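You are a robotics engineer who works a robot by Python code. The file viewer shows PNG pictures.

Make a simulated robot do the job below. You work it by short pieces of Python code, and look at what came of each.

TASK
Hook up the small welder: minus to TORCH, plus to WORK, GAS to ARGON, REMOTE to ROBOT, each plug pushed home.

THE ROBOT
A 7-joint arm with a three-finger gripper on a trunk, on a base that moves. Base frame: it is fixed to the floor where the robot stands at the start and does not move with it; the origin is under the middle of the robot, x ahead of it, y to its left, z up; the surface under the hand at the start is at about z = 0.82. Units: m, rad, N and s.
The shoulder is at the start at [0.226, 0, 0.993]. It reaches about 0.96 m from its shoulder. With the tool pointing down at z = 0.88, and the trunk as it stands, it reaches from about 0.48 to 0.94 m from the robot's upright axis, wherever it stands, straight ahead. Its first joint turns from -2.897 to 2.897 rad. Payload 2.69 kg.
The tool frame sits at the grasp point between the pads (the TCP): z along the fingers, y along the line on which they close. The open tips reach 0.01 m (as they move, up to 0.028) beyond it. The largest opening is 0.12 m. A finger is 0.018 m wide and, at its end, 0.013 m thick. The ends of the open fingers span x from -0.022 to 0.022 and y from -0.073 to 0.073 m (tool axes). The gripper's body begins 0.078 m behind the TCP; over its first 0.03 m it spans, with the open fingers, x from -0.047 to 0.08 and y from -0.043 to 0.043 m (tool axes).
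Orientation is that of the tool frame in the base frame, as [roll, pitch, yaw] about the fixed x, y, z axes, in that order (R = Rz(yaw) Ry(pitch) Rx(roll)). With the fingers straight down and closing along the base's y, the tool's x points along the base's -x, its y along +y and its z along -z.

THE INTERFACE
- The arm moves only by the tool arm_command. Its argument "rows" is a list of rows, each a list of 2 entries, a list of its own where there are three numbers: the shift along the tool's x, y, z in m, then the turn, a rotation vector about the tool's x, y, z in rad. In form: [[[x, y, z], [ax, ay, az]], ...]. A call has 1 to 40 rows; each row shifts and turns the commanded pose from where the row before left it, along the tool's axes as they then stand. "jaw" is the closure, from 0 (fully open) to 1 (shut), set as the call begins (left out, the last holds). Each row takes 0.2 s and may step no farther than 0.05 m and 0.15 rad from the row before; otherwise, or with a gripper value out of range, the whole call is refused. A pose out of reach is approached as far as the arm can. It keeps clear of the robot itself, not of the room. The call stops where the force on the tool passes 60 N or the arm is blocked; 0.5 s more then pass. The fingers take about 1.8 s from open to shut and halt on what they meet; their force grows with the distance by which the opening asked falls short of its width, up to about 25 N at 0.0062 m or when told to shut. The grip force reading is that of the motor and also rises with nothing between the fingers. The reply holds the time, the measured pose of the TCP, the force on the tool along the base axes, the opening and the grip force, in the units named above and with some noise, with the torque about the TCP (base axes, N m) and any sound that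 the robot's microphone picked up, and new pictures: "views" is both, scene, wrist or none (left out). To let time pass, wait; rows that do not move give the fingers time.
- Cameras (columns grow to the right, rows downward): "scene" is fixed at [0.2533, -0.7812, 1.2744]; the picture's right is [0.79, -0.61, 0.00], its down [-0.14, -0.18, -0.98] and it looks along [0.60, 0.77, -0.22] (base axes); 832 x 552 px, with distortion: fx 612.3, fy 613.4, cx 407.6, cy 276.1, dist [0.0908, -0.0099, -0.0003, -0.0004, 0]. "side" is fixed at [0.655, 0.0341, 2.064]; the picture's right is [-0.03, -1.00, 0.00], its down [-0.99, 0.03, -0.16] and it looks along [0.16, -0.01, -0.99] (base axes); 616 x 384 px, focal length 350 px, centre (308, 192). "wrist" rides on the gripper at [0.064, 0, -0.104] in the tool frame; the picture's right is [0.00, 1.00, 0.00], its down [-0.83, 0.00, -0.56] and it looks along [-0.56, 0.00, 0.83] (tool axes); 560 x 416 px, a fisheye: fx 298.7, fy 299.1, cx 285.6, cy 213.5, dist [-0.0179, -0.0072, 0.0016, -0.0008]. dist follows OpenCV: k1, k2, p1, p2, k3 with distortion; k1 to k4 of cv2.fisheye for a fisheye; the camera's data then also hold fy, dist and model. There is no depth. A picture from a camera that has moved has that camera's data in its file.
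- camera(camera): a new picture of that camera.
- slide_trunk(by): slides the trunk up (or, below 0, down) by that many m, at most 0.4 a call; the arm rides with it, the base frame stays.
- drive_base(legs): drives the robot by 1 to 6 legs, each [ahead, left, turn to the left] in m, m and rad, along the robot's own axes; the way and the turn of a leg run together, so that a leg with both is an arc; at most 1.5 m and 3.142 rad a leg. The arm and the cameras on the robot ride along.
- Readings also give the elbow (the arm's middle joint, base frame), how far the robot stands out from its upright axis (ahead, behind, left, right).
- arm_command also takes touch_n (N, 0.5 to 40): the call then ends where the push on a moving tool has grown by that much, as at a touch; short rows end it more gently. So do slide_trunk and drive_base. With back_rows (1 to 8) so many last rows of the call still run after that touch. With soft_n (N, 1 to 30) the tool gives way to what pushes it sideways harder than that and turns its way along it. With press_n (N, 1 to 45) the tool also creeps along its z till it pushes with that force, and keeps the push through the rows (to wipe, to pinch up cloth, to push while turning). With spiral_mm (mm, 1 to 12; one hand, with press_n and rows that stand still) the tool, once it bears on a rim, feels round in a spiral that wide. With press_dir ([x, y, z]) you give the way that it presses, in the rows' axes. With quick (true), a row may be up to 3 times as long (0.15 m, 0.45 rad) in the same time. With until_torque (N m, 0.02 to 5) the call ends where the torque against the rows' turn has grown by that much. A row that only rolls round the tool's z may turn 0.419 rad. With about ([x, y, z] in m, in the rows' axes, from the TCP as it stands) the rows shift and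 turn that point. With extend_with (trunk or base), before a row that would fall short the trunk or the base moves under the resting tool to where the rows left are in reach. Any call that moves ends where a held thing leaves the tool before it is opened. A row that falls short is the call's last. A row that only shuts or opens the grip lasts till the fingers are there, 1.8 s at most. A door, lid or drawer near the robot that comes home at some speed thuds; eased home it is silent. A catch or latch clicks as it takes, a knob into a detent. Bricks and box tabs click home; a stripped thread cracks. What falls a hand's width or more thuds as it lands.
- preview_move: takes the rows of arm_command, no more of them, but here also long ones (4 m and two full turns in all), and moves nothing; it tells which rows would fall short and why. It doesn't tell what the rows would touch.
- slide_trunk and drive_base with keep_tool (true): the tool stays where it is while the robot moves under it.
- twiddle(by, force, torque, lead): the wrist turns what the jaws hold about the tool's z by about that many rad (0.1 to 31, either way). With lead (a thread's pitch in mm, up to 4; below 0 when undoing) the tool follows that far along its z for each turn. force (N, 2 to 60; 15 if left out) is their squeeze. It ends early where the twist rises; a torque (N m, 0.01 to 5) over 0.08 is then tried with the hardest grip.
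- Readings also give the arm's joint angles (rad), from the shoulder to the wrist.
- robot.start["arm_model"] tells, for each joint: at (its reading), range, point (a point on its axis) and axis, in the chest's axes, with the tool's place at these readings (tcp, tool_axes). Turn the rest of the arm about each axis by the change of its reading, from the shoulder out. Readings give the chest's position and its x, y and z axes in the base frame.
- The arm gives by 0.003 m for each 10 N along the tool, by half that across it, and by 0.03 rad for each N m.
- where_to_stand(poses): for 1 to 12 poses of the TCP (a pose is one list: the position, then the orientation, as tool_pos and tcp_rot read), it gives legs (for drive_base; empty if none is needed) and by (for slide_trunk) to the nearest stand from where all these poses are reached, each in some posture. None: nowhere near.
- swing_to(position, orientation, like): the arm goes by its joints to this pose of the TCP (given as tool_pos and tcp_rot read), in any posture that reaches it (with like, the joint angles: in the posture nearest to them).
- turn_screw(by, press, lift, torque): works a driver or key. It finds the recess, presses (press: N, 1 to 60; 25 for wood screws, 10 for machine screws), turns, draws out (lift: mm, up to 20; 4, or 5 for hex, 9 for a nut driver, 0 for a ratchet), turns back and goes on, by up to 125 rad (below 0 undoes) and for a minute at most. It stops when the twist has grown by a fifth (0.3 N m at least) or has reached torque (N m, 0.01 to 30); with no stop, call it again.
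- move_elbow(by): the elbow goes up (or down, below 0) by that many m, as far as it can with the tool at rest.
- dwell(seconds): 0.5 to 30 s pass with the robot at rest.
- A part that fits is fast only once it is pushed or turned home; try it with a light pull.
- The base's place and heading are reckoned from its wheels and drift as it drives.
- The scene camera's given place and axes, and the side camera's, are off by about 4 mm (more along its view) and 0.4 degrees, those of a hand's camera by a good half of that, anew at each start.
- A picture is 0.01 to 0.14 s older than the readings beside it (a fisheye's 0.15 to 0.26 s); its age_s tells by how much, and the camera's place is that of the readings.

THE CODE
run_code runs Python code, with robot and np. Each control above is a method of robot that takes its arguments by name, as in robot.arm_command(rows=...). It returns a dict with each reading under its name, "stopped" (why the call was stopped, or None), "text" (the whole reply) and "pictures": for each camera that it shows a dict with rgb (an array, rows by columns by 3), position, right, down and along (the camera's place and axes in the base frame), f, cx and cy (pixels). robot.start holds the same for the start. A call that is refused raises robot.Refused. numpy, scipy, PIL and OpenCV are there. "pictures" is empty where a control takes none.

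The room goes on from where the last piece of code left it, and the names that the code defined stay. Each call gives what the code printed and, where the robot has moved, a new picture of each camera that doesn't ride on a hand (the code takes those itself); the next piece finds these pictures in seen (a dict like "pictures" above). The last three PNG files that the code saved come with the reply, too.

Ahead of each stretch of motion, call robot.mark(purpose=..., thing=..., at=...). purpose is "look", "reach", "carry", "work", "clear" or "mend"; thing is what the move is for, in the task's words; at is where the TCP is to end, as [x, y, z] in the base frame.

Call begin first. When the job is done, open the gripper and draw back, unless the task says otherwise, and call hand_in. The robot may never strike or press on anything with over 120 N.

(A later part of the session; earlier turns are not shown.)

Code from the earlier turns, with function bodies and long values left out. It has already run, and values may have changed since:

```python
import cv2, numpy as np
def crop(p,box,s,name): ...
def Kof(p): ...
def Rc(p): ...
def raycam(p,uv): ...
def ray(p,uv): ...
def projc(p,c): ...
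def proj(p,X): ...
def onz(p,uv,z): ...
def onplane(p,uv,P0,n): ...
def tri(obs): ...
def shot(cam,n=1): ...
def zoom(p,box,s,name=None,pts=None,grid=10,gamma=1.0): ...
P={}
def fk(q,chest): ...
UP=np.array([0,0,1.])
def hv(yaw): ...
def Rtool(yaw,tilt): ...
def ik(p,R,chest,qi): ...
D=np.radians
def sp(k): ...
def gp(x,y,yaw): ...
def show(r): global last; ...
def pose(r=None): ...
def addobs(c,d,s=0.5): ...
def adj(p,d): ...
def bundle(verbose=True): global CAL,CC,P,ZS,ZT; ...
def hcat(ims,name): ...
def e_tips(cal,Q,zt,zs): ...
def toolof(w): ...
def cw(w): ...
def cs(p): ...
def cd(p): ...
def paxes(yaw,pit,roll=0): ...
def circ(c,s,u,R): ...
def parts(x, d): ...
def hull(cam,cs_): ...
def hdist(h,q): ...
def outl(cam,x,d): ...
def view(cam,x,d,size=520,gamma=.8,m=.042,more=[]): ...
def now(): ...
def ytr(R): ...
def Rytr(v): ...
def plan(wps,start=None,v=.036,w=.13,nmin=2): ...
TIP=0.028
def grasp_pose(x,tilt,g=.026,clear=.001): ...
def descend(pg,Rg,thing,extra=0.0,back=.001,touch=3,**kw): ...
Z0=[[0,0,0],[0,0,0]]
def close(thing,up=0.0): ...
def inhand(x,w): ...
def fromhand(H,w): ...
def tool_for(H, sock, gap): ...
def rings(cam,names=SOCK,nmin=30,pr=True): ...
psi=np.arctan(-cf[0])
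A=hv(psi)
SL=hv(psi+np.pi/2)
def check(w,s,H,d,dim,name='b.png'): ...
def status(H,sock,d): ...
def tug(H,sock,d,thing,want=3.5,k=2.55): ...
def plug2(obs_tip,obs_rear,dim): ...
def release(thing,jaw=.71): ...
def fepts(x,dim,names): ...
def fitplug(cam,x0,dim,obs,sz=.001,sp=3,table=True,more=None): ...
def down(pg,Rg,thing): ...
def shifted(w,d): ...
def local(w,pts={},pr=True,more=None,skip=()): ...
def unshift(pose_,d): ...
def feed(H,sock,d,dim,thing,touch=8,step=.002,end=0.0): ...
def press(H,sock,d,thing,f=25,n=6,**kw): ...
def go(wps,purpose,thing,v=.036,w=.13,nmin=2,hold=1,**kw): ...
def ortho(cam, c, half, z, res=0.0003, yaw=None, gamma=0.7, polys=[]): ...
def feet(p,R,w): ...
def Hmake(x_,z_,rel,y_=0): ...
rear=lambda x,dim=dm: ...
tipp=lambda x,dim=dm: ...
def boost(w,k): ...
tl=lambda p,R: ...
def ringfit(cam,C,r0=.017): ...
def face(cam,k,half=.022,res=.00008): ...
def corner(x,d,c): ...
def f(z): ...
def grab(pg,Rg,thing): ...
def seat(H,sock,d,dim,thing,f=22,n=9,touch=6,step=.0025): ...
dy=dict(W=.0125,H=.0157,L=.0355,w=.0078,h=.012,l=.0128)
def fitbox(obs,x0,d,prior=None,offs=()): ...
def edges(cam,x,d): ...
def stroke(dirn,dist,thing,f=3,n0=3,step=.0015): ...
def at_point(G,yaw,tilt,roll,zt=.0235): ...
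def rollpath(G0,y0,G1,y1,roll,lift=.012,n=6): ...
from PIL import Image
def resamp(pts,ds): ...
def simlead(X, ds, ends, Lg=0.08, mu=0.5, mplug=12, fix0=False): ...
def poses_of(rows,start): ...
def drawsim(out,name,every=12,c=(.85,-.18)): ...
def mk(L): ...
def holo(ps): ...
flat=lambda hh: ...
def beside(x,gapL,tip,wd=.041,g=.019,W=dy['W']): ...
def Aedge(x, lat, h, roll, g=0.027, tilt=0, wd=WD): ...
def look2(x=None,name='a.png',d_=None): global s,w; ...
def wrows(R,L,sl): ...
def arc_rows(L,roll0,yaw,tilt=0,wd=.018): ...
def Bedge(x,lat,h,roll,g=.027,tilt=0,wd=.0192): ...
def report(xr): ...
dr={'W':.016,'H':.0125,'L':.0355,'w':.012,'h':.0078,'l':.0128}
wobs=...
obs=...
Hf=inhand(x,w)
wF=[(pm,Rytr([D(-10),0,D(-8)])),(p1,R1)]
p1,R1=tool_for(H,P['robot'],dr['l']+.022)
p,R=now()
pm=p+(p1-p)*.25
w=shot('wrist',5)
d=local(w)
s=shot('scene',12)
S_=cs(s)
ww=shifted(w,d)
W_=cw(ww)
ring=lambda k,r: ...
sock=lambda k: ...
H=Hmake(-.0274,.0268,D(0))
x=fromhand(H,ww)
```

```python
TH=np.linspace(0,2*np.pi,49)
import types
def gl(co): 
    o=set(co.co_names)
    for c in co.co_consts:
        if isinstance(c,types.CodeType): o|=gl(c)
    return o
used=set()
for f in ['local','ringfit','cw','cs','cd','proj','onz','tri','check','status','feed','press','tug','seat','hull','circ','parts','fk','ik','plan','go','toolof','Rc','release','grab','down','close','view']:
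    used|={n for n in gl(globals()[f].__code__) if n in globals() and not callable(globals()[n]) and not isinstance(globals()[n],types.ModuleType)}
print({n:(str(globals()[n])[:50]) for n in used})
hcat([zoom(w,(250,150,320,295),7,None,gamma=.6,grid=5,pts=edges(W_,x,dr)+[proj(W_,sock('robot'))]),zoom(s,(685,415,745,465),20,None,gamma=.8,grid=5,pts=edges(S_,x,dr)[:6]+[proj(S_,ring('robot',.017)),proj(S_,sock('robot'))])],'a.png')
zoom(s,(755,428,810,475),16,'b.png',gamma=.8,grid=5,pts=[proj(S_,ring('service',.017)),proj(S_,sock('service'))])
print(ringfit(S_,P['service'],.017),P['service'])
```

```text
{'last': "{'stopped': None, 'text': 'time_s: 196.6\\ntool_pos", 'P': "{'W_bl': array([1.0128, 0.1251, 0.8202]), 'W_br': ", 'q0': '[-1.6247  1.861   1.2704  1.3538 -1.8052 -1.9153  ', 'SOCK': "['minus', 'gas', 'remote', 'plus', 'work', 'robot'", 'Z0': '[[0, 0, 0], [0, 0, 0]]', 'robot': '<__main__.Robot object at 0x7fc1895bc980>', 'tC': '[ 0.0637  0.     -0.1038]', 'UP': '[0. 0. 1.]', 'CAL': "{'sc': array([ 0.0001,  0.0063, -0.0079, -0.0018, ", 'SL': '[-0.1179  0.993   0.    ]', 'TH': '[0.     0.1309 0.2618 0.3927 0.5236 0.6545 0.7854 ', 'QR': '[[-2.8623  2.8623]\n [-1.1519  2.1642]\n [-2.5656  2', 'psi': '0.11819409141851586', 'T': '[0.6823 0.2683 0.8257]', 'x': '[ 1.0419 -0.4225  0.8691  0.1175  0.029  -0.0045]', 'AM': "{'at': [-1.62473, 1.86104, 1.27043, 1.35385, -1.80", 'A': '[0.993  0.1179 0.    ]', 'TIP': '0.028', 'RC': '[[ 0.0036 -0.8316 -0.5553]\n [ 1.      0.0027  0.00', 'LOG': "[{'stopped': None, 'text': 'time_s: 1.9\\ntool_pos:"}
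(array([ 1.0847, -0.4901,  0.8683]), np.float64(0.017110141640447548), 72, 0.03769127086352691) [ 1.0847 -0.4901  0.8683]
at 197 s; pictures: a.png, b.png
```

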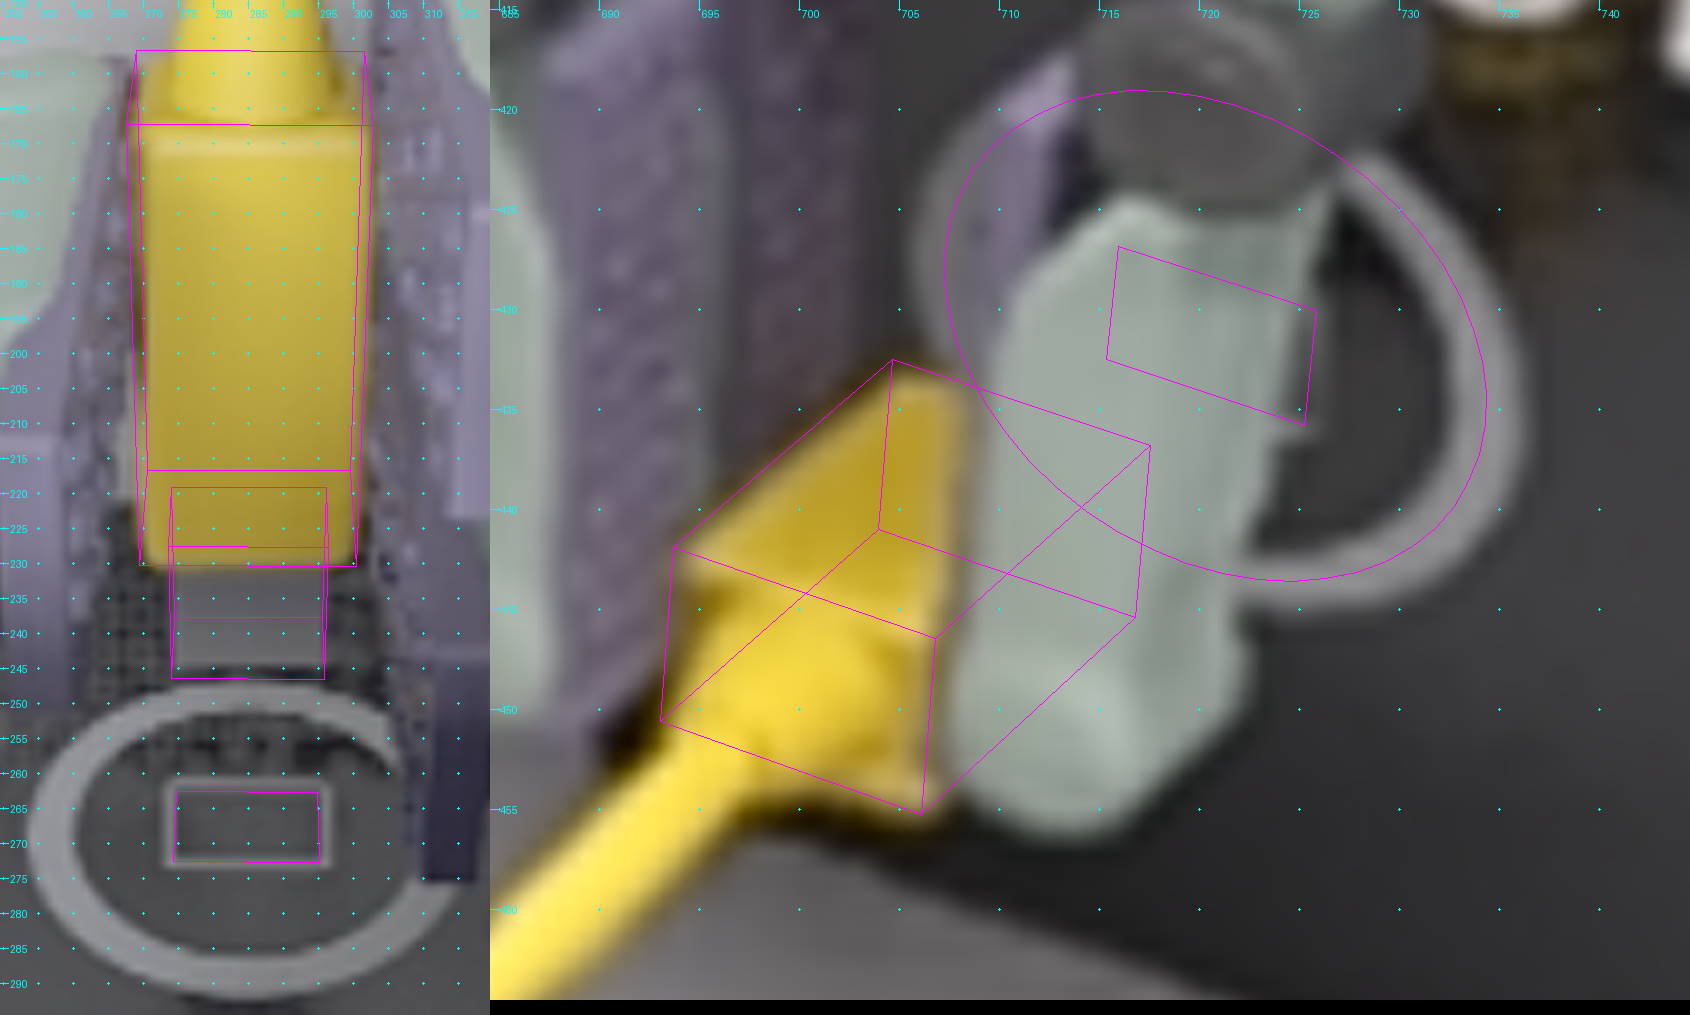

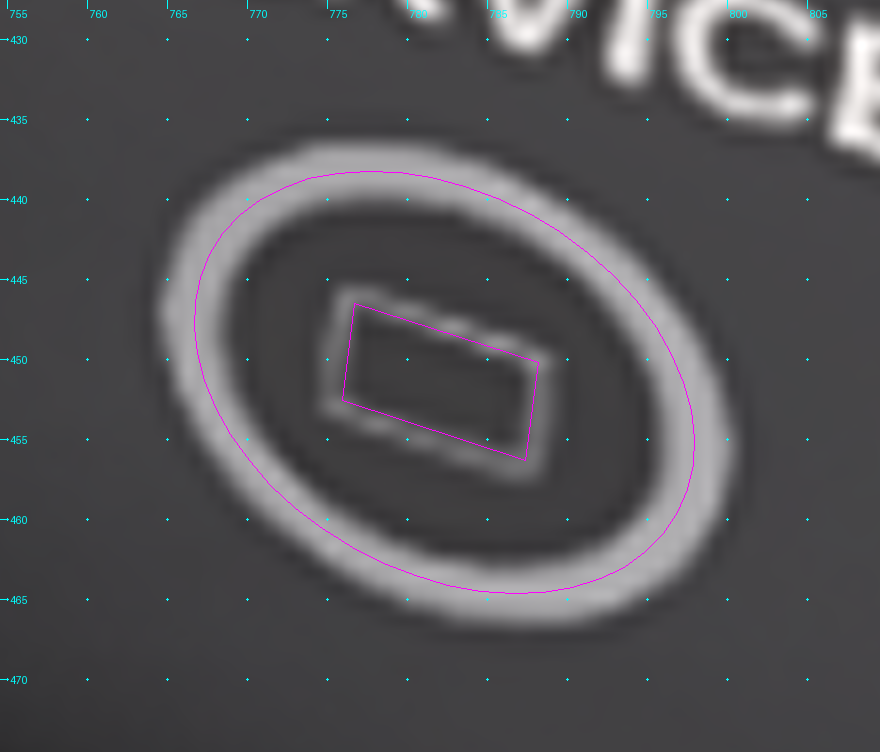

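```python
H=Hmake(-.0284,.0276,0,.0001)
g=feed(H,'robot',d,dr,'yellow plug into ROBOT',touch=4,step=.002)
w=shot('wrist',3); s=shot('scene',6); x=check(w,s,H,d,dr)
```

```text
time_s: 199.2 | tool_pos: [1.0376, -0.4223, 0.8948] | tcp_rot: [3.134, 0.003, -3.025] | ft_force: [-0.1, 1.4, 0.5] | moment: [0.04, -0.01, 0.07] | gripper_width: 0.0162 | grasp_force: 25.3 | joint angles: [-0.168, 1.717, 1.412, 1.117, -1.628, -1.78, -1.082] | elbow: [0.8102, -0.1526, 1.0556] | joints allow a turn about the tool's z of: [4.014, -1.92] | robot x, y, heading: [0.2268, -0.1773, -0.0] | chest position: [0.3516, -0.1787, 0.9958] | stopped in row 10: the force on the tool changed by as much as was asked; the commanded pose now lies on the row's line, as far along as the tool got
  gap,left,up mm [ 9.59  0.17 -0.17] yaw,pitch,roll [0.09 0.37 0.31] F ahead,left,up [0.1 1.4 0.5] stopped stopped in row 10: the force on the tool changed by as much as was asked; the commanded pose now lies on the row's line, as far along as the tool got
at 199 s; pictures: scene, side, b.png
```

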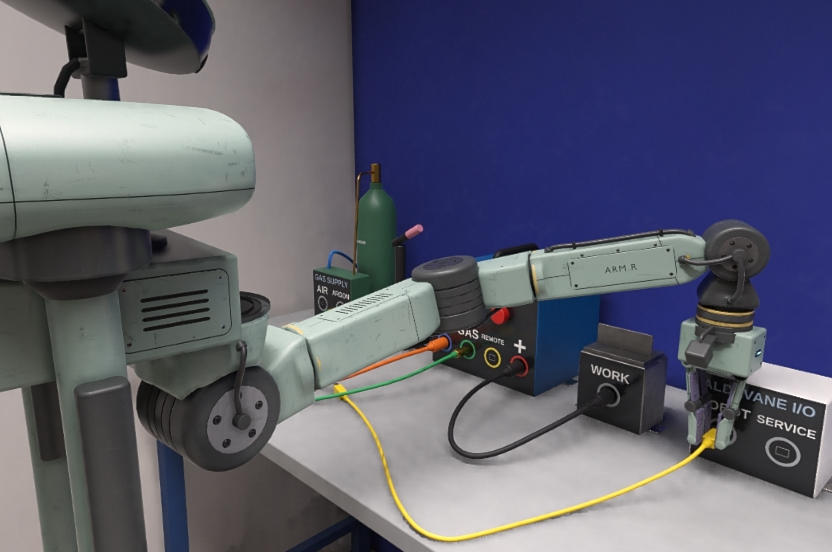

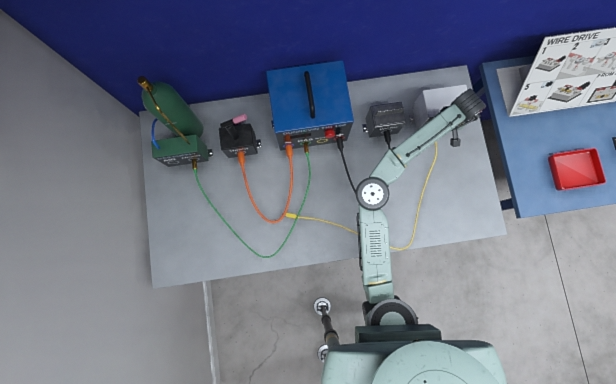

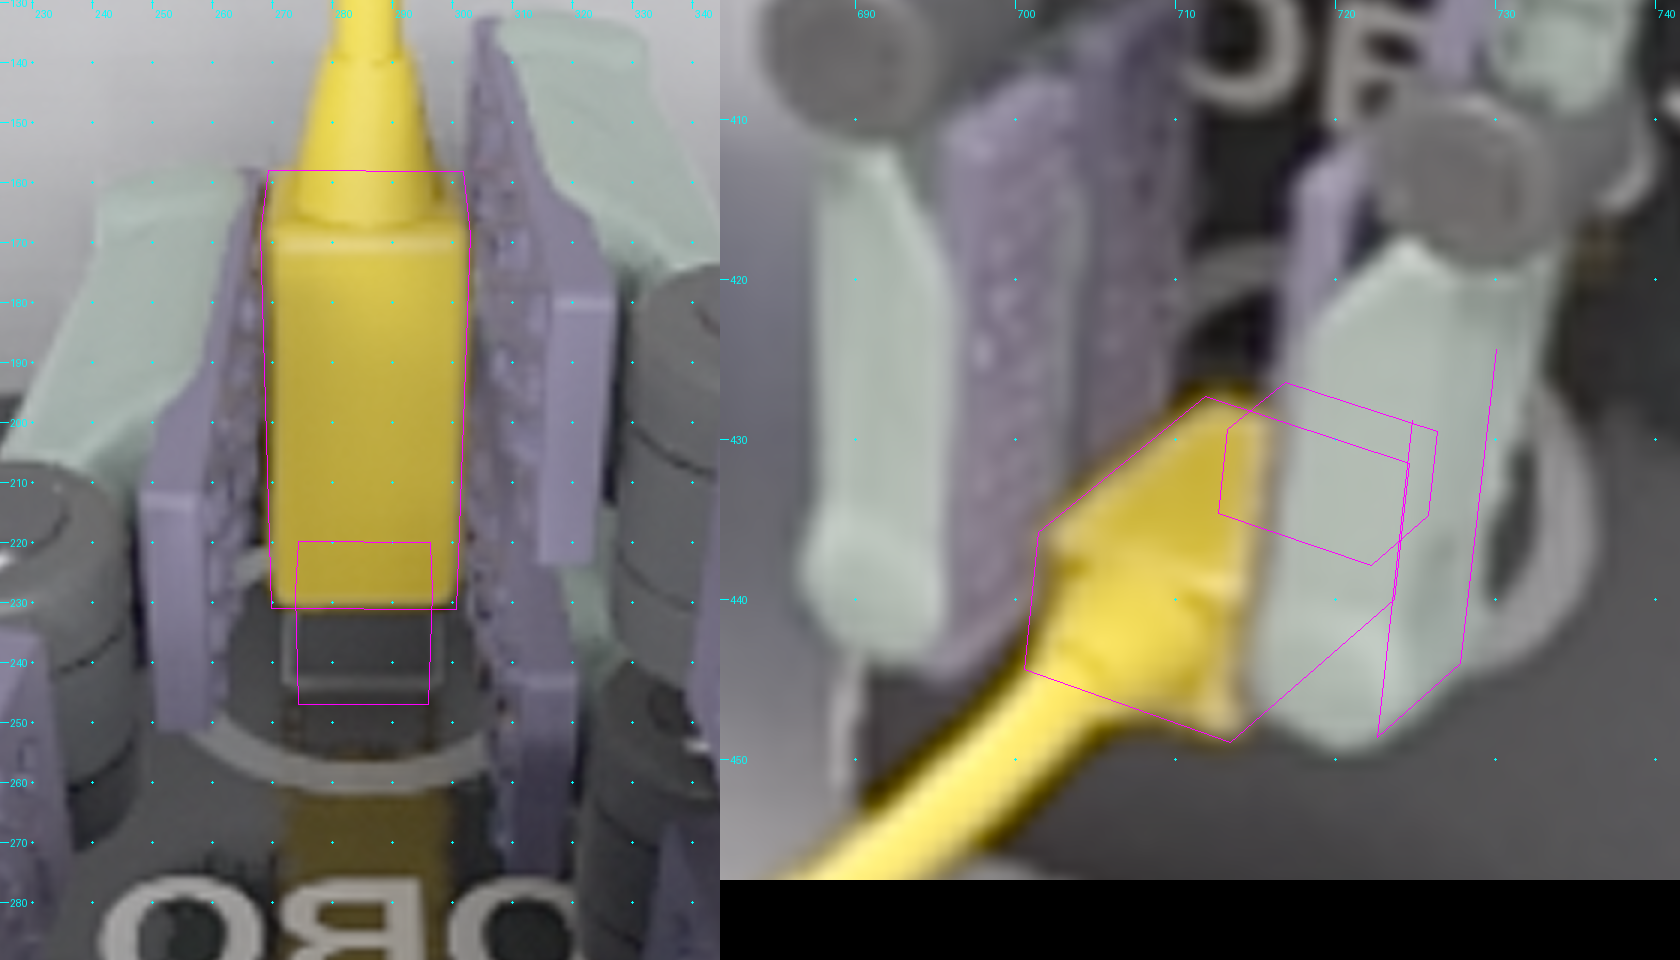

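```python
g=press(H,'robot',d,'yellow plug into ROBOT',f=14,n=7)
w=shot('wrist',3); s=shot('scene',6); x=check(w,s,H,d,dr)
```

```text
time_s: 200.9 | tool_pos: [1.0436, -0.4206, 0.8963] | tcp_rot: [3.133, -0.014, -3.029] | ft_force: [-12.5, 1.9, 0.1] | mean force: [-8.33, 2.16, -0.84] | moment: [0.06, 0.32, 0.13] | gripper_width: 0.0162 | grasp_force: 25.1 | joint angles: [-0.143, 1.716, 1.41, 1.051, -1.63, -1.796, -1.04] | elbow: [0.8116, -0.1625, 1.0541] | joints allow a turn about the tool's z of: [4.014, -1.92] | robot x, y, heading: [0.2267, -0.1773, -0.0] | chest position: [0.3512, -0.1775, 0.9949]
  gap,left,up mm [ 4.75 -0.18  0.49] yaw,pitch,roll [-0.07 -0.85  0.35] F ahead,left,up [-8.   3.1 -0.8] stopped None
at 201 s; pictures: scene, side, b.png
```

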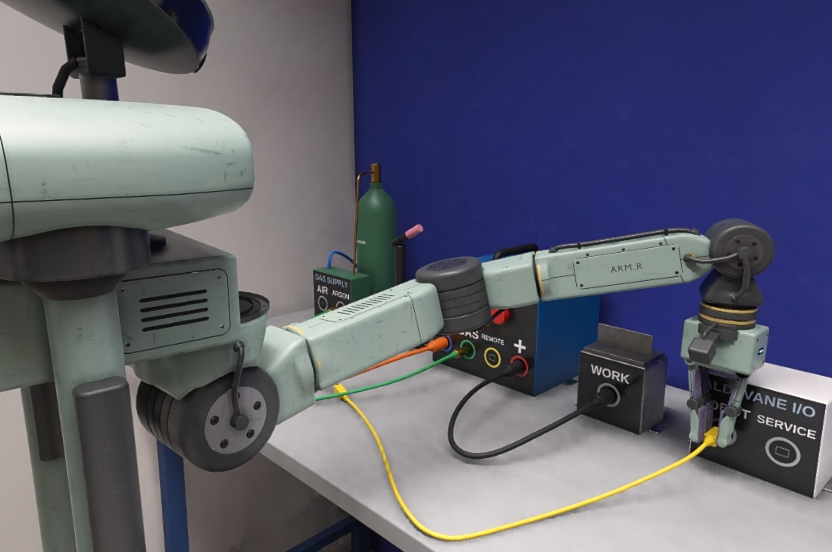

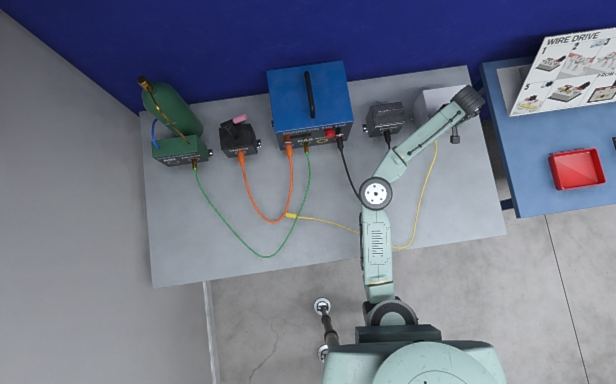

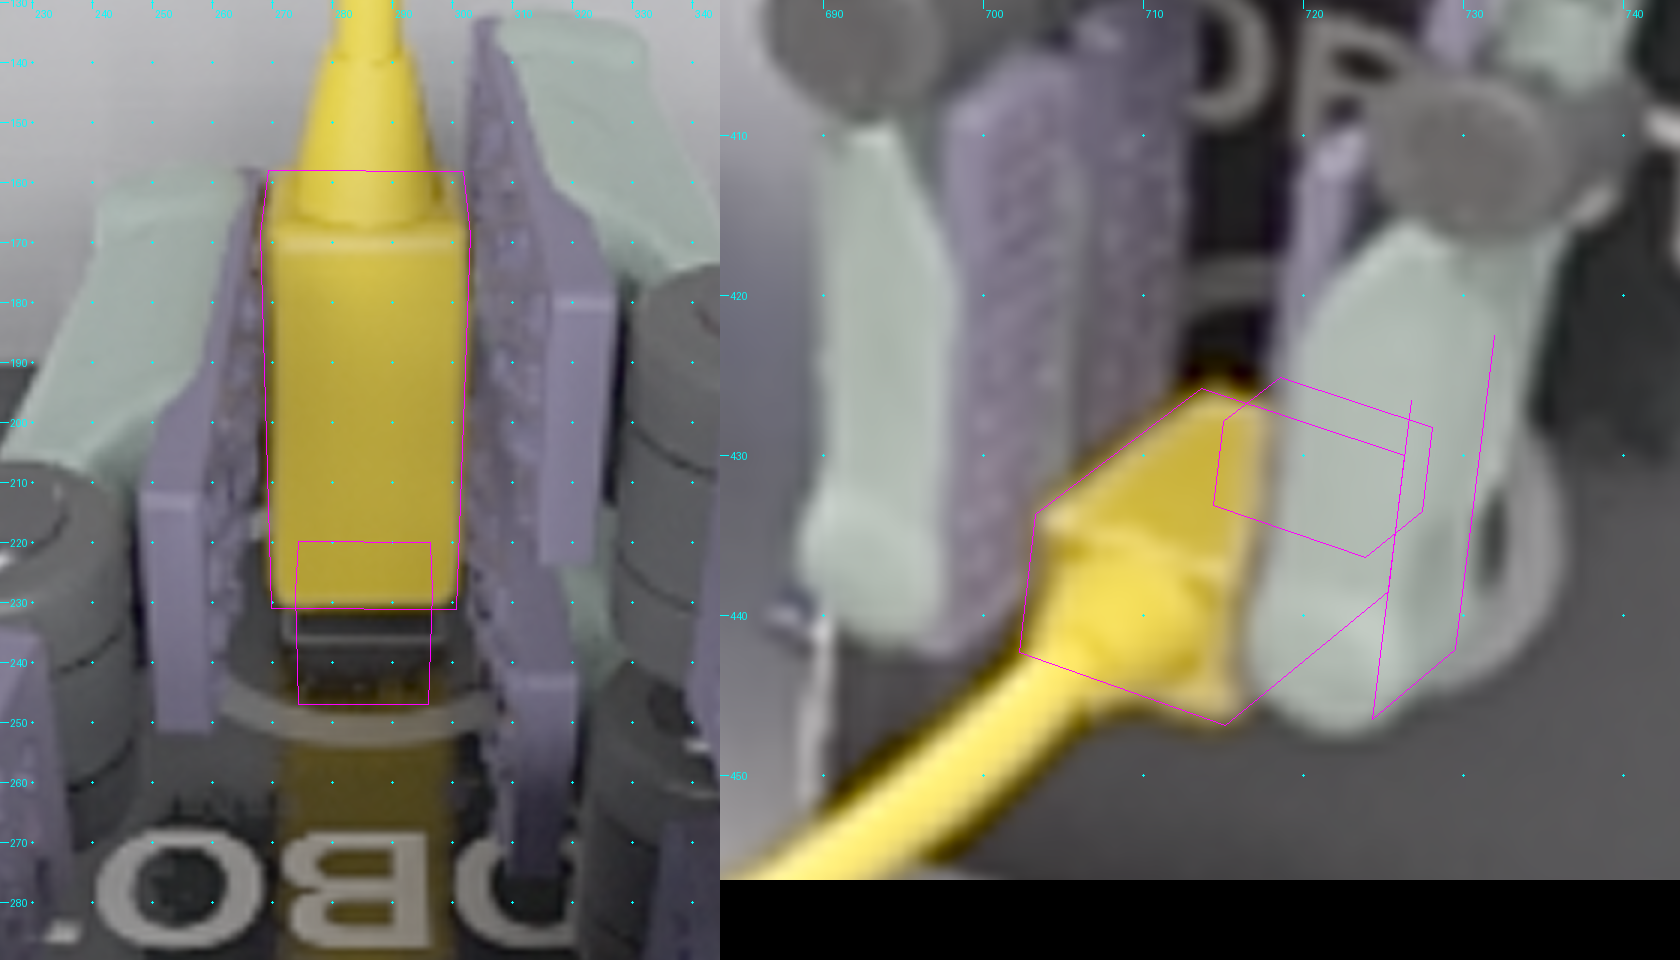

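```python
robot.mark(purpose='work',thing='yellow plug into ROBOT',at=[float(a) for a in unshift(tool_for(H,P['robot'],0),d)[0]])
show(robot.arm_command(rows=[[[0,.0006,0],[0,0,0]]]+[Z0]*8,press_n=22,press_dir=H[1][:,0].tolist())); g=status(H,'robot',d)
w=shot('wrist',3); s=shot('scene',6); x=check(w,s,H,d,dr)
```

```text
time_s: 202.9 | tool_pos: [1.0485, -0.4201, 0.8952] | tcp_rot: [3.135, -0.022, -3.03] | ft_force: [-22.0, 2.0, -1.5] | mean force: [-18.61, 1.95, -0.88] | moment: [0.08, 0.51, 0.15] | gripper_width: 0.0162 | grasp_force: 25.4 | joint angles: [-0.127, 1.716, 1.41, 1.014, -1.627, -1.801, -1.018] | elbow: [0.8091, -0.167, 1.0547] | joints allow a turn about the tool's z of: [4.014, -1.92] | robot x, y, heading: [0.2268, -0.1774, -0.0] | chest position: [0.351, -0.1775, 0.9949] | heard: snap
  gap,left,up mm [0.75 0.07 0.41] yaw,pitch,roll [-0.13 -1.22  0.4 ] F ahead,left,up [-18.3   4.1  -0.9] stopped None
at 203 s; pictures: scene, side, b.png
```

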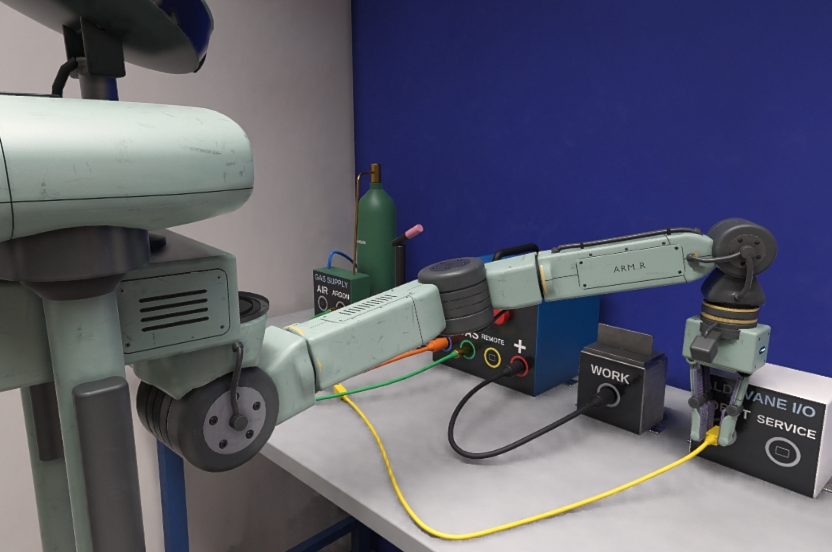

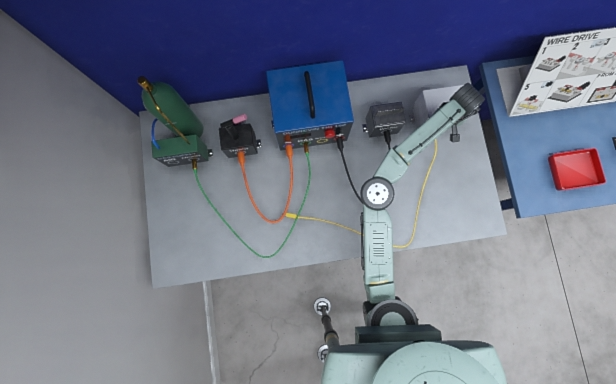

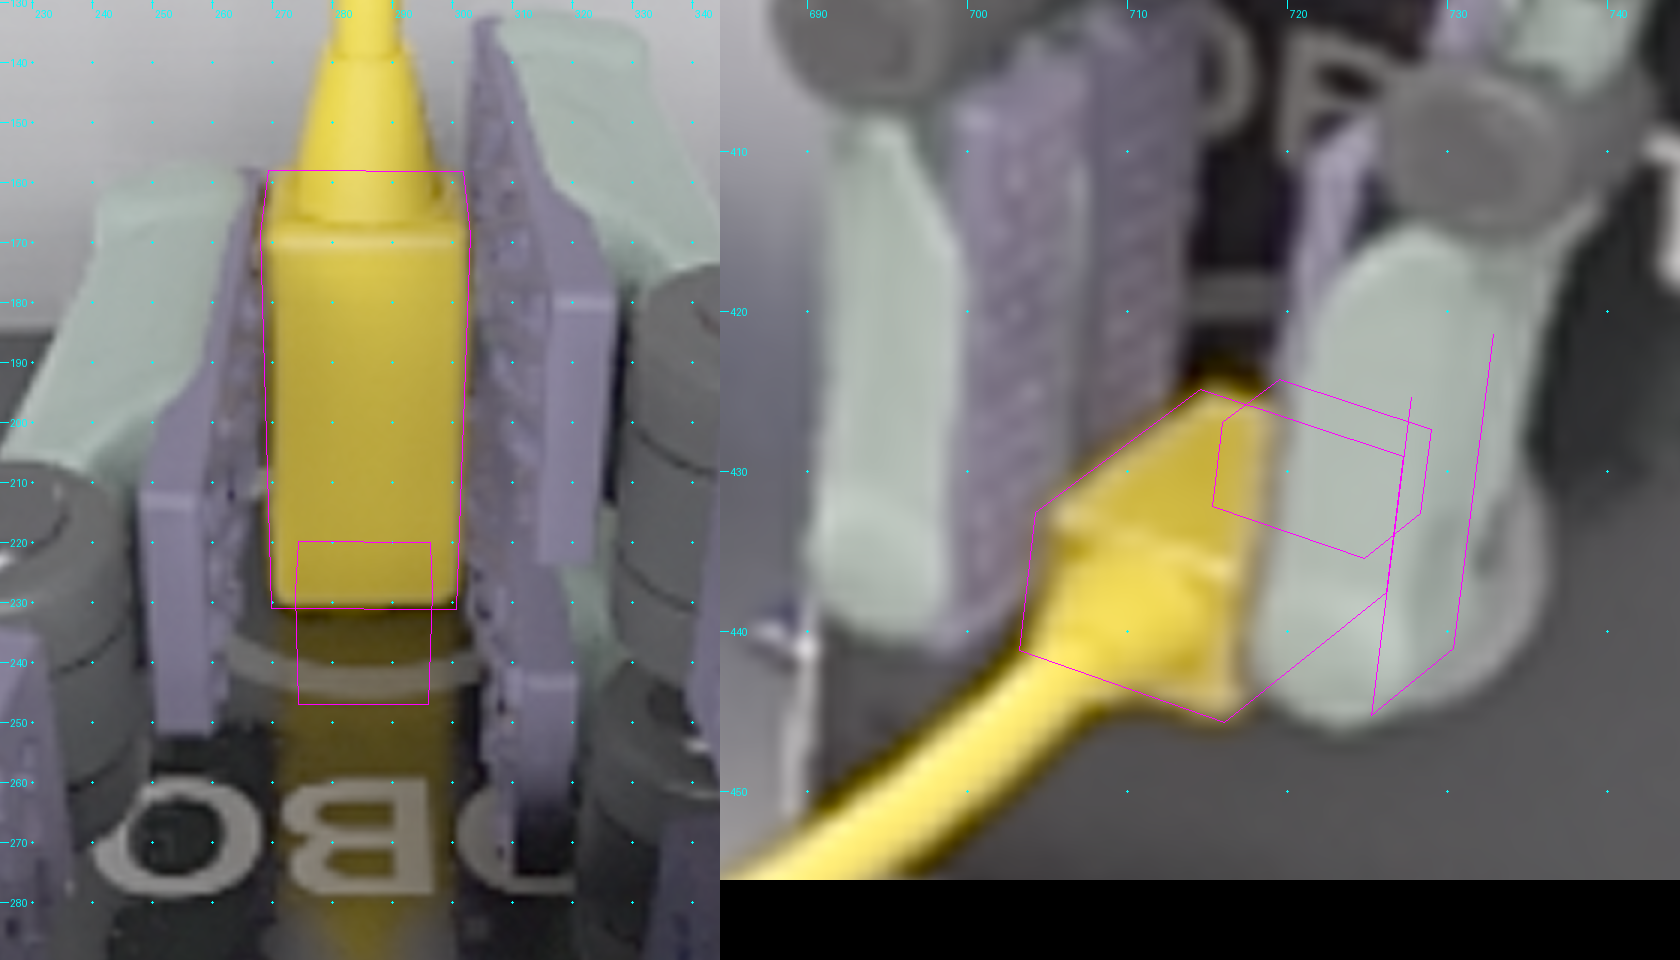

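```python
g=tug(H,'robot',d,'yellow plug in ROBOT, light pull',2.5)
w=shot('wrist',3); s=shot('scene',8); sd=shot('side',8); x=check(w,s,H,d,dr)
hcat([zoom(s,(305,365,375,415),12,None,gamma=1.),ortho(cd(sd),(.80,.04),.16,ZT+.006,res=.0004)],'a.png')
```

```text
time_s: 204.0 | tool_pos: [1.0476, -0.4204, 0.8934] | tcp_rot: [-3.141, -0.001, -3.032] | ft_force: [3.7, -0.7, 0.2] | mean force: [2.49, -0.89, -0.4] | moment: [0.01, -0.07, -0.06] | gripper_width: 0.0161 | grasp_force: 25.0 | joint angles: [-0.148, 1.712, 1.403, 1.061, -1.614, -1.787, -1.038] | elbow: [0.8072, -0.1598, 1.0515] | joints allow a turn about the tool's z of: [4.014, -1.92] | robot x, y, heading: [0.2269, -0.1774, -0.0] | chest position: [0.353, -0.1768, 0.995]
  gap,left,up mm [-0.21  0.42  0.26] yaw,pitch,roll [-0.21 -0.05 -0.  ] F ahead,left,up [ 2.4 -1.2 -0.4] stopped None
at 204 s; pictures: scene, side, b.png, a.png
```

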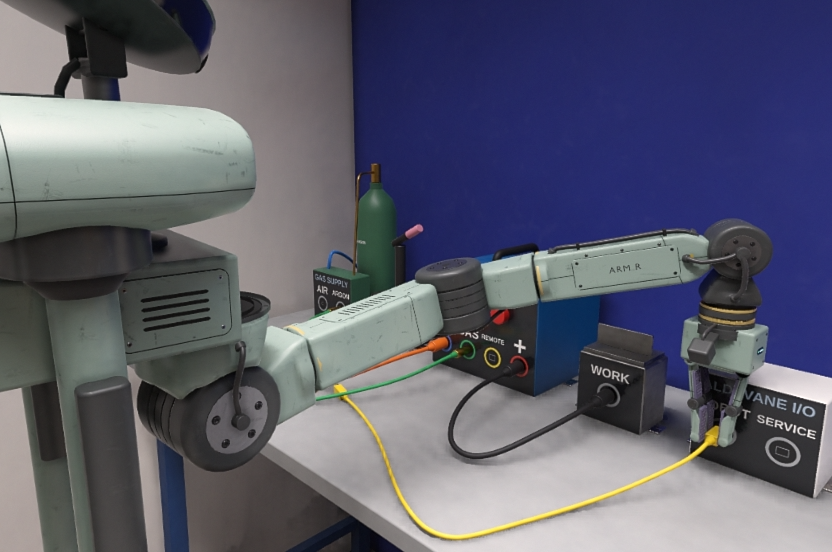

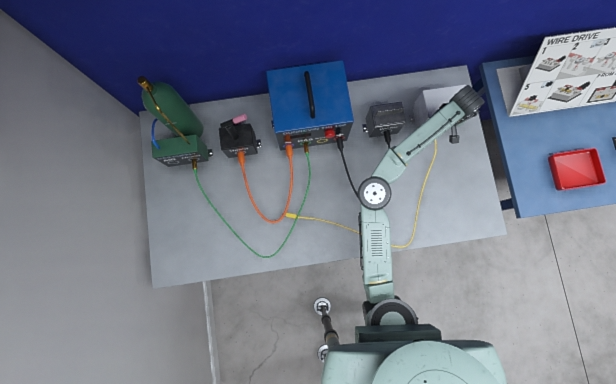

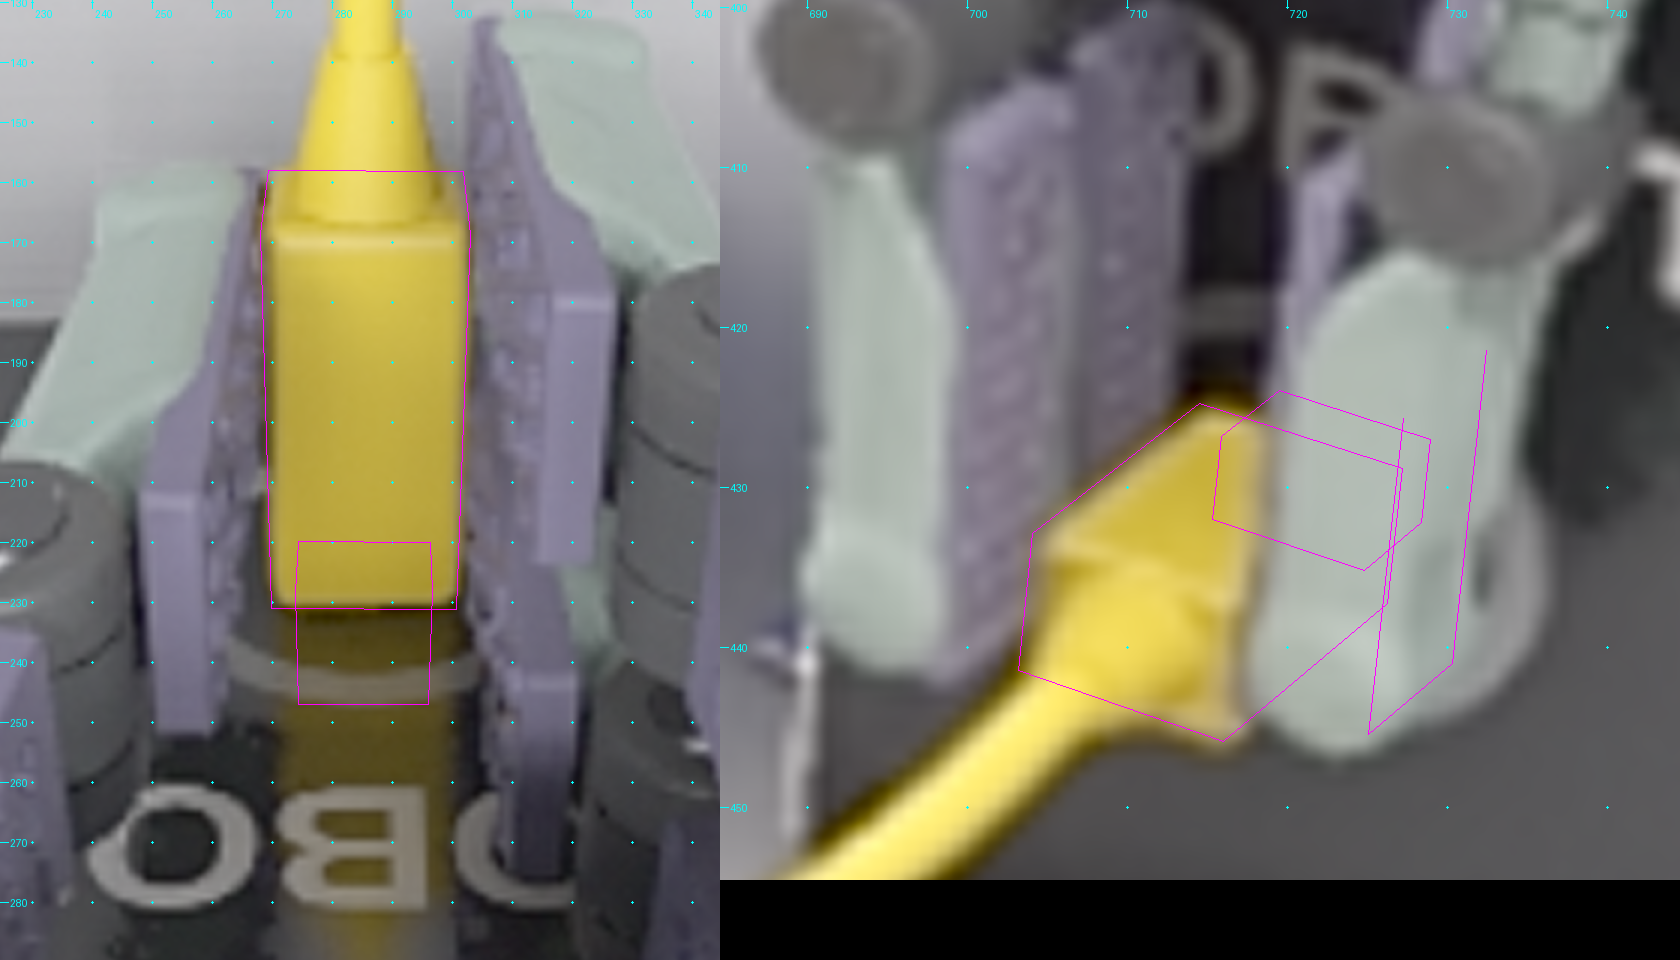

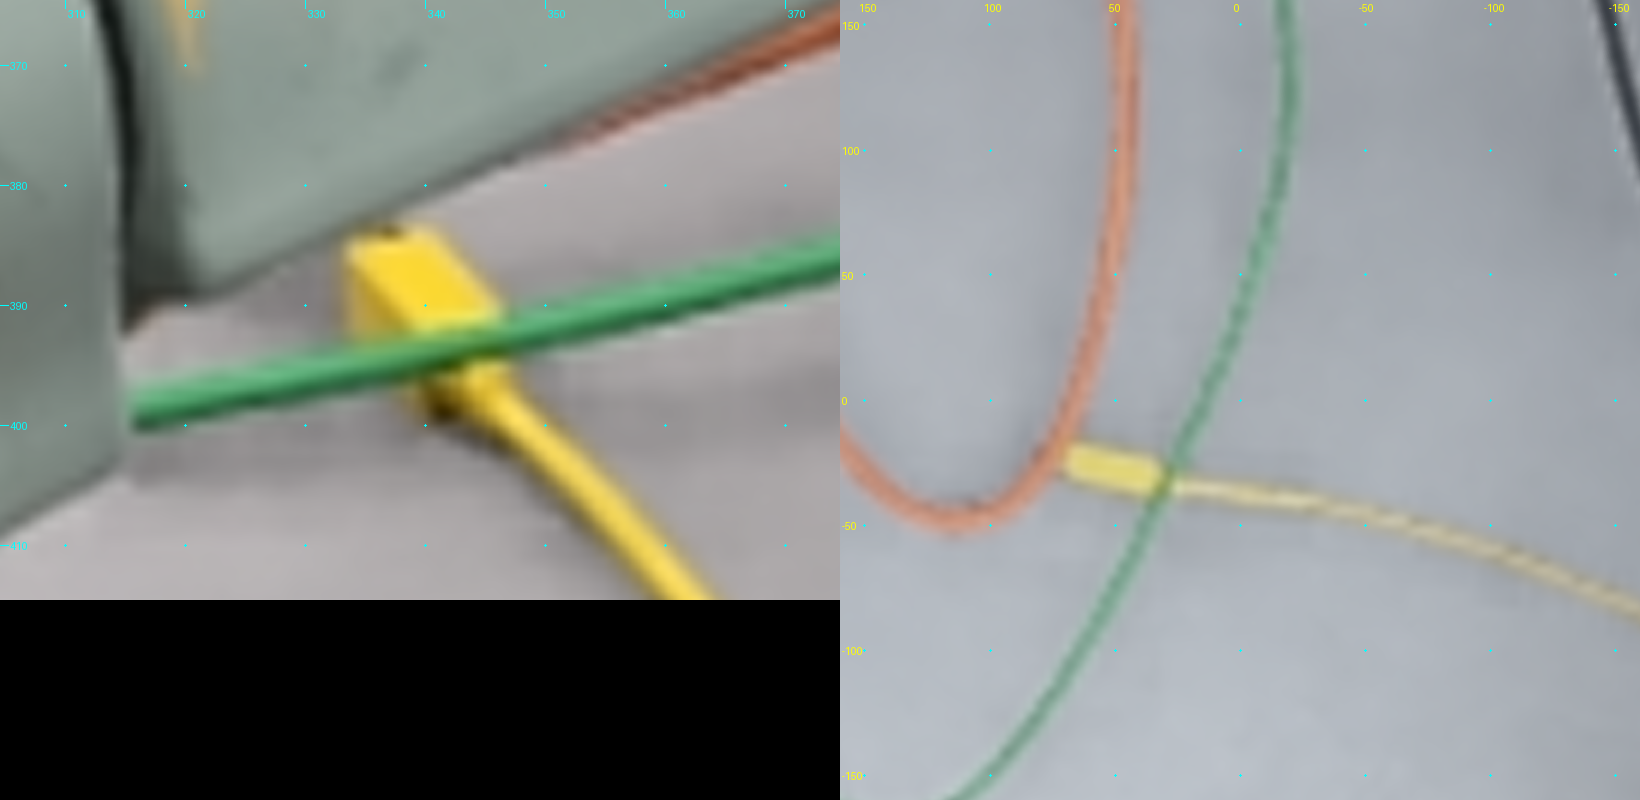

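```python
p,R=now()
wG=[(p+UP*.04-A*.024,R),(np.array([.90,-.27,.975]),Rtool(D(32),0)),(np.array([.762,.027,.892]),Rtool(D(83),0))]
rows=[Z0]+plan(wG,v=.04,w=.13)+[Z0]; print(len(rows),robot.preview_move(rows=rows)['text'])
k=5
robot.mark(purpose='clear',thing='yellow plug in ROBOT',at=wG[0][0].tolist())
show(robot.arm_command(rows=[Z0],jaw=.765))
go(wG,'reach','yellow lead behind the plug for REMOTE',v=.04,w=.13)
w=shot('wrist',4); s=shot('scene',8)
Image.fromarray(w['rgb']).resize((1120,832),Image.LANCZOS).save('w.png')
hcat([zoom(w,(230,190,340,300),8,None,gamma=.8,grid=5),view(cs(s),np.r_[P['robot'],psi,0],dr,size=700)],'a.png')
```

```text
19 every row is in reach
time_s: 204.8 | tool_pos: [1.046, -0.4201, 0.8948] | tcp_rot: [-3.141, 0.001, -3.032] | ft_force: [-0.1, 0.0, -0.7] | mean force: [1.12, -0.25, -0.16] | moment: [0.01, 0.04, 0.0] | gripper_width: 0.0283 | grasp_force: 0.1 | joint angles: [-0.152, 1.71, 1.401, 1.068, -1.614, -1.785, -1.044] | elbow: [0.8086, -0.1589, 1.0529] | joints allow a turn about the tool's z of: [4.014, -1.92] | robot x, y, heading: [0.2267, -0.1773, -0.0] | chest position: [0.3526, -0.1767, 0.995]
time_s: 208.8 | tool_pos: [0.7603, 0.0275, 0.8944] | tcp_rot: [-3.138, 0.003, -1.688] | ft_force: [-0.4, -0.3, -0.8] | moment: [-0.03, 0.0, 0.05] | gripper_width: 0.0283 | grasp_force: 0.0 | joint angles: [-1.719, 1.763, 1.276, 2.19, -1.895, -1.689, -1.974] | elbow: [0.4327, 0.1753, 1.0742] | joints allow a turn about the tool's z of: [5.061, -1.047] | robot x, y, heading: [0.2268, -0.1774, -0.0] | chest position: [0.3528, -0.1768, 0.9948]
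18 rows; now [0.7619 0.0277 0.8951] [83.33  0.29 -0.33] err mm [-0.1  0.7  3.1] deg [ 0.33  0.29 -0.33]
at 209 s; pictures: scene, side, w.png, a.png
```

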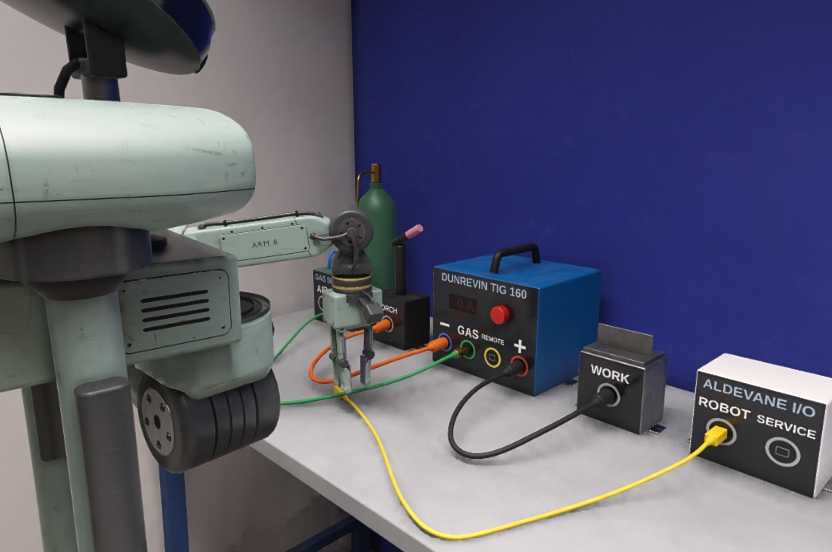

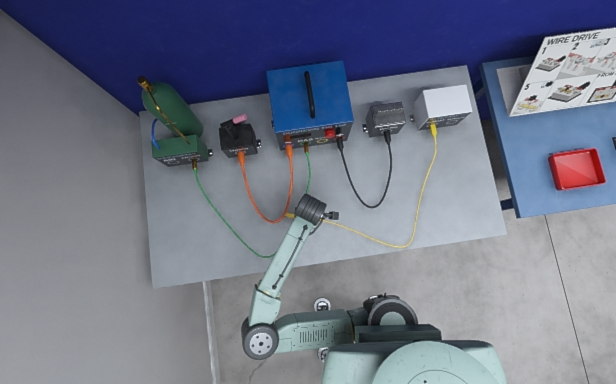

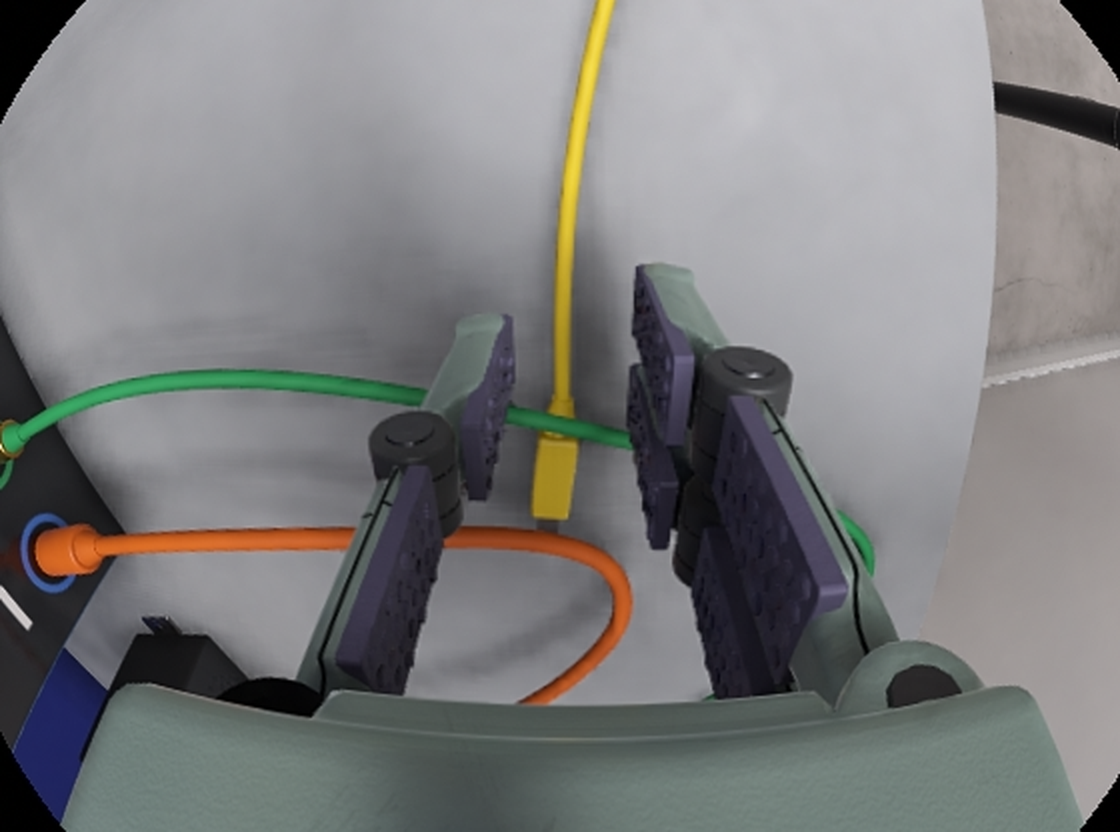

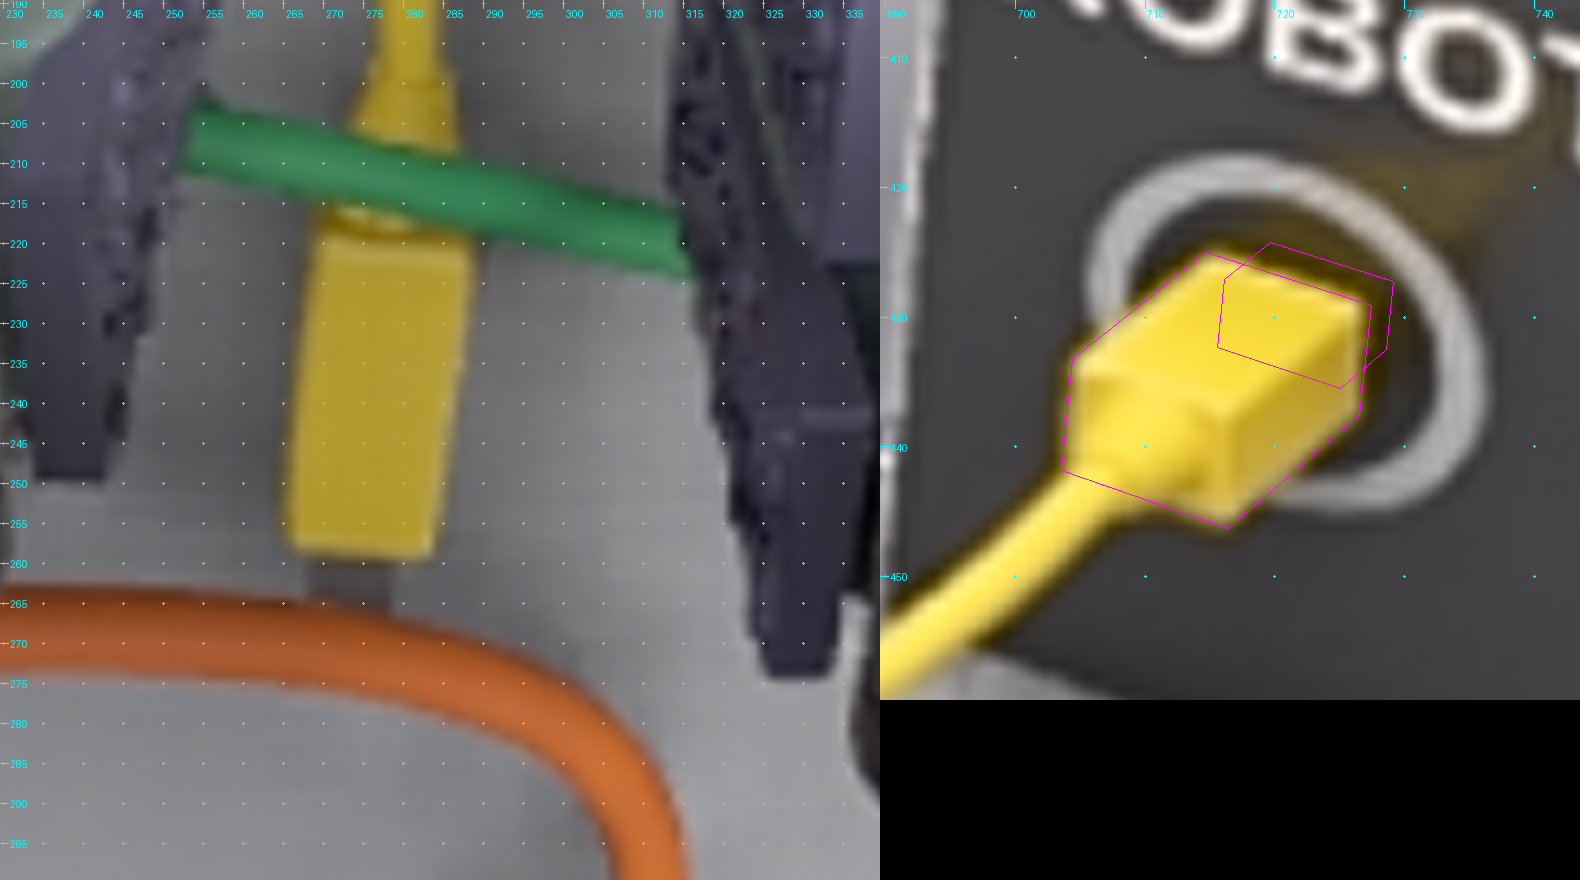

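```python
dy.update(W=.0128,H=.016); dr.update(H=.0128)
W_=cw(w)
obs=[(W_,('b',0,-1,1),(265.2,259.3),.7),(W_,('b',1,-1,1),(268.7,220),1),(W_,('b',0,1,1),(283.8,260),.7),(W_,('b',1,1,1),(289,221.5),1)]
xN=fitbox(obs,np.r_[.778,.111,.828,D(79),0,0],dy,flat(dy['H'])); p,R=toolof(w)
pf=p.copy(); pf[2]=ZT+.005+TIP
hcat([ortho(W_,p+hv(D(83))*.025,.09,ZT+.005,res=.00022,yaw=D(83),polys=feet(pf,R,.028))],'a.png')
print(onz(W_,(279,212),ZT+.017) if True else '')
```

```text
fit [0.7795 0.1099 0.8283] [77.82 -0.1  -0.06] res [ 1.  -0.3  0.4 -0.4 -0.8  0.7 -0.6 -0.2  0.  -0.2 -0.1]
[0.7709 0.068  0.8373]
at 209 s; pictures: a.png
```

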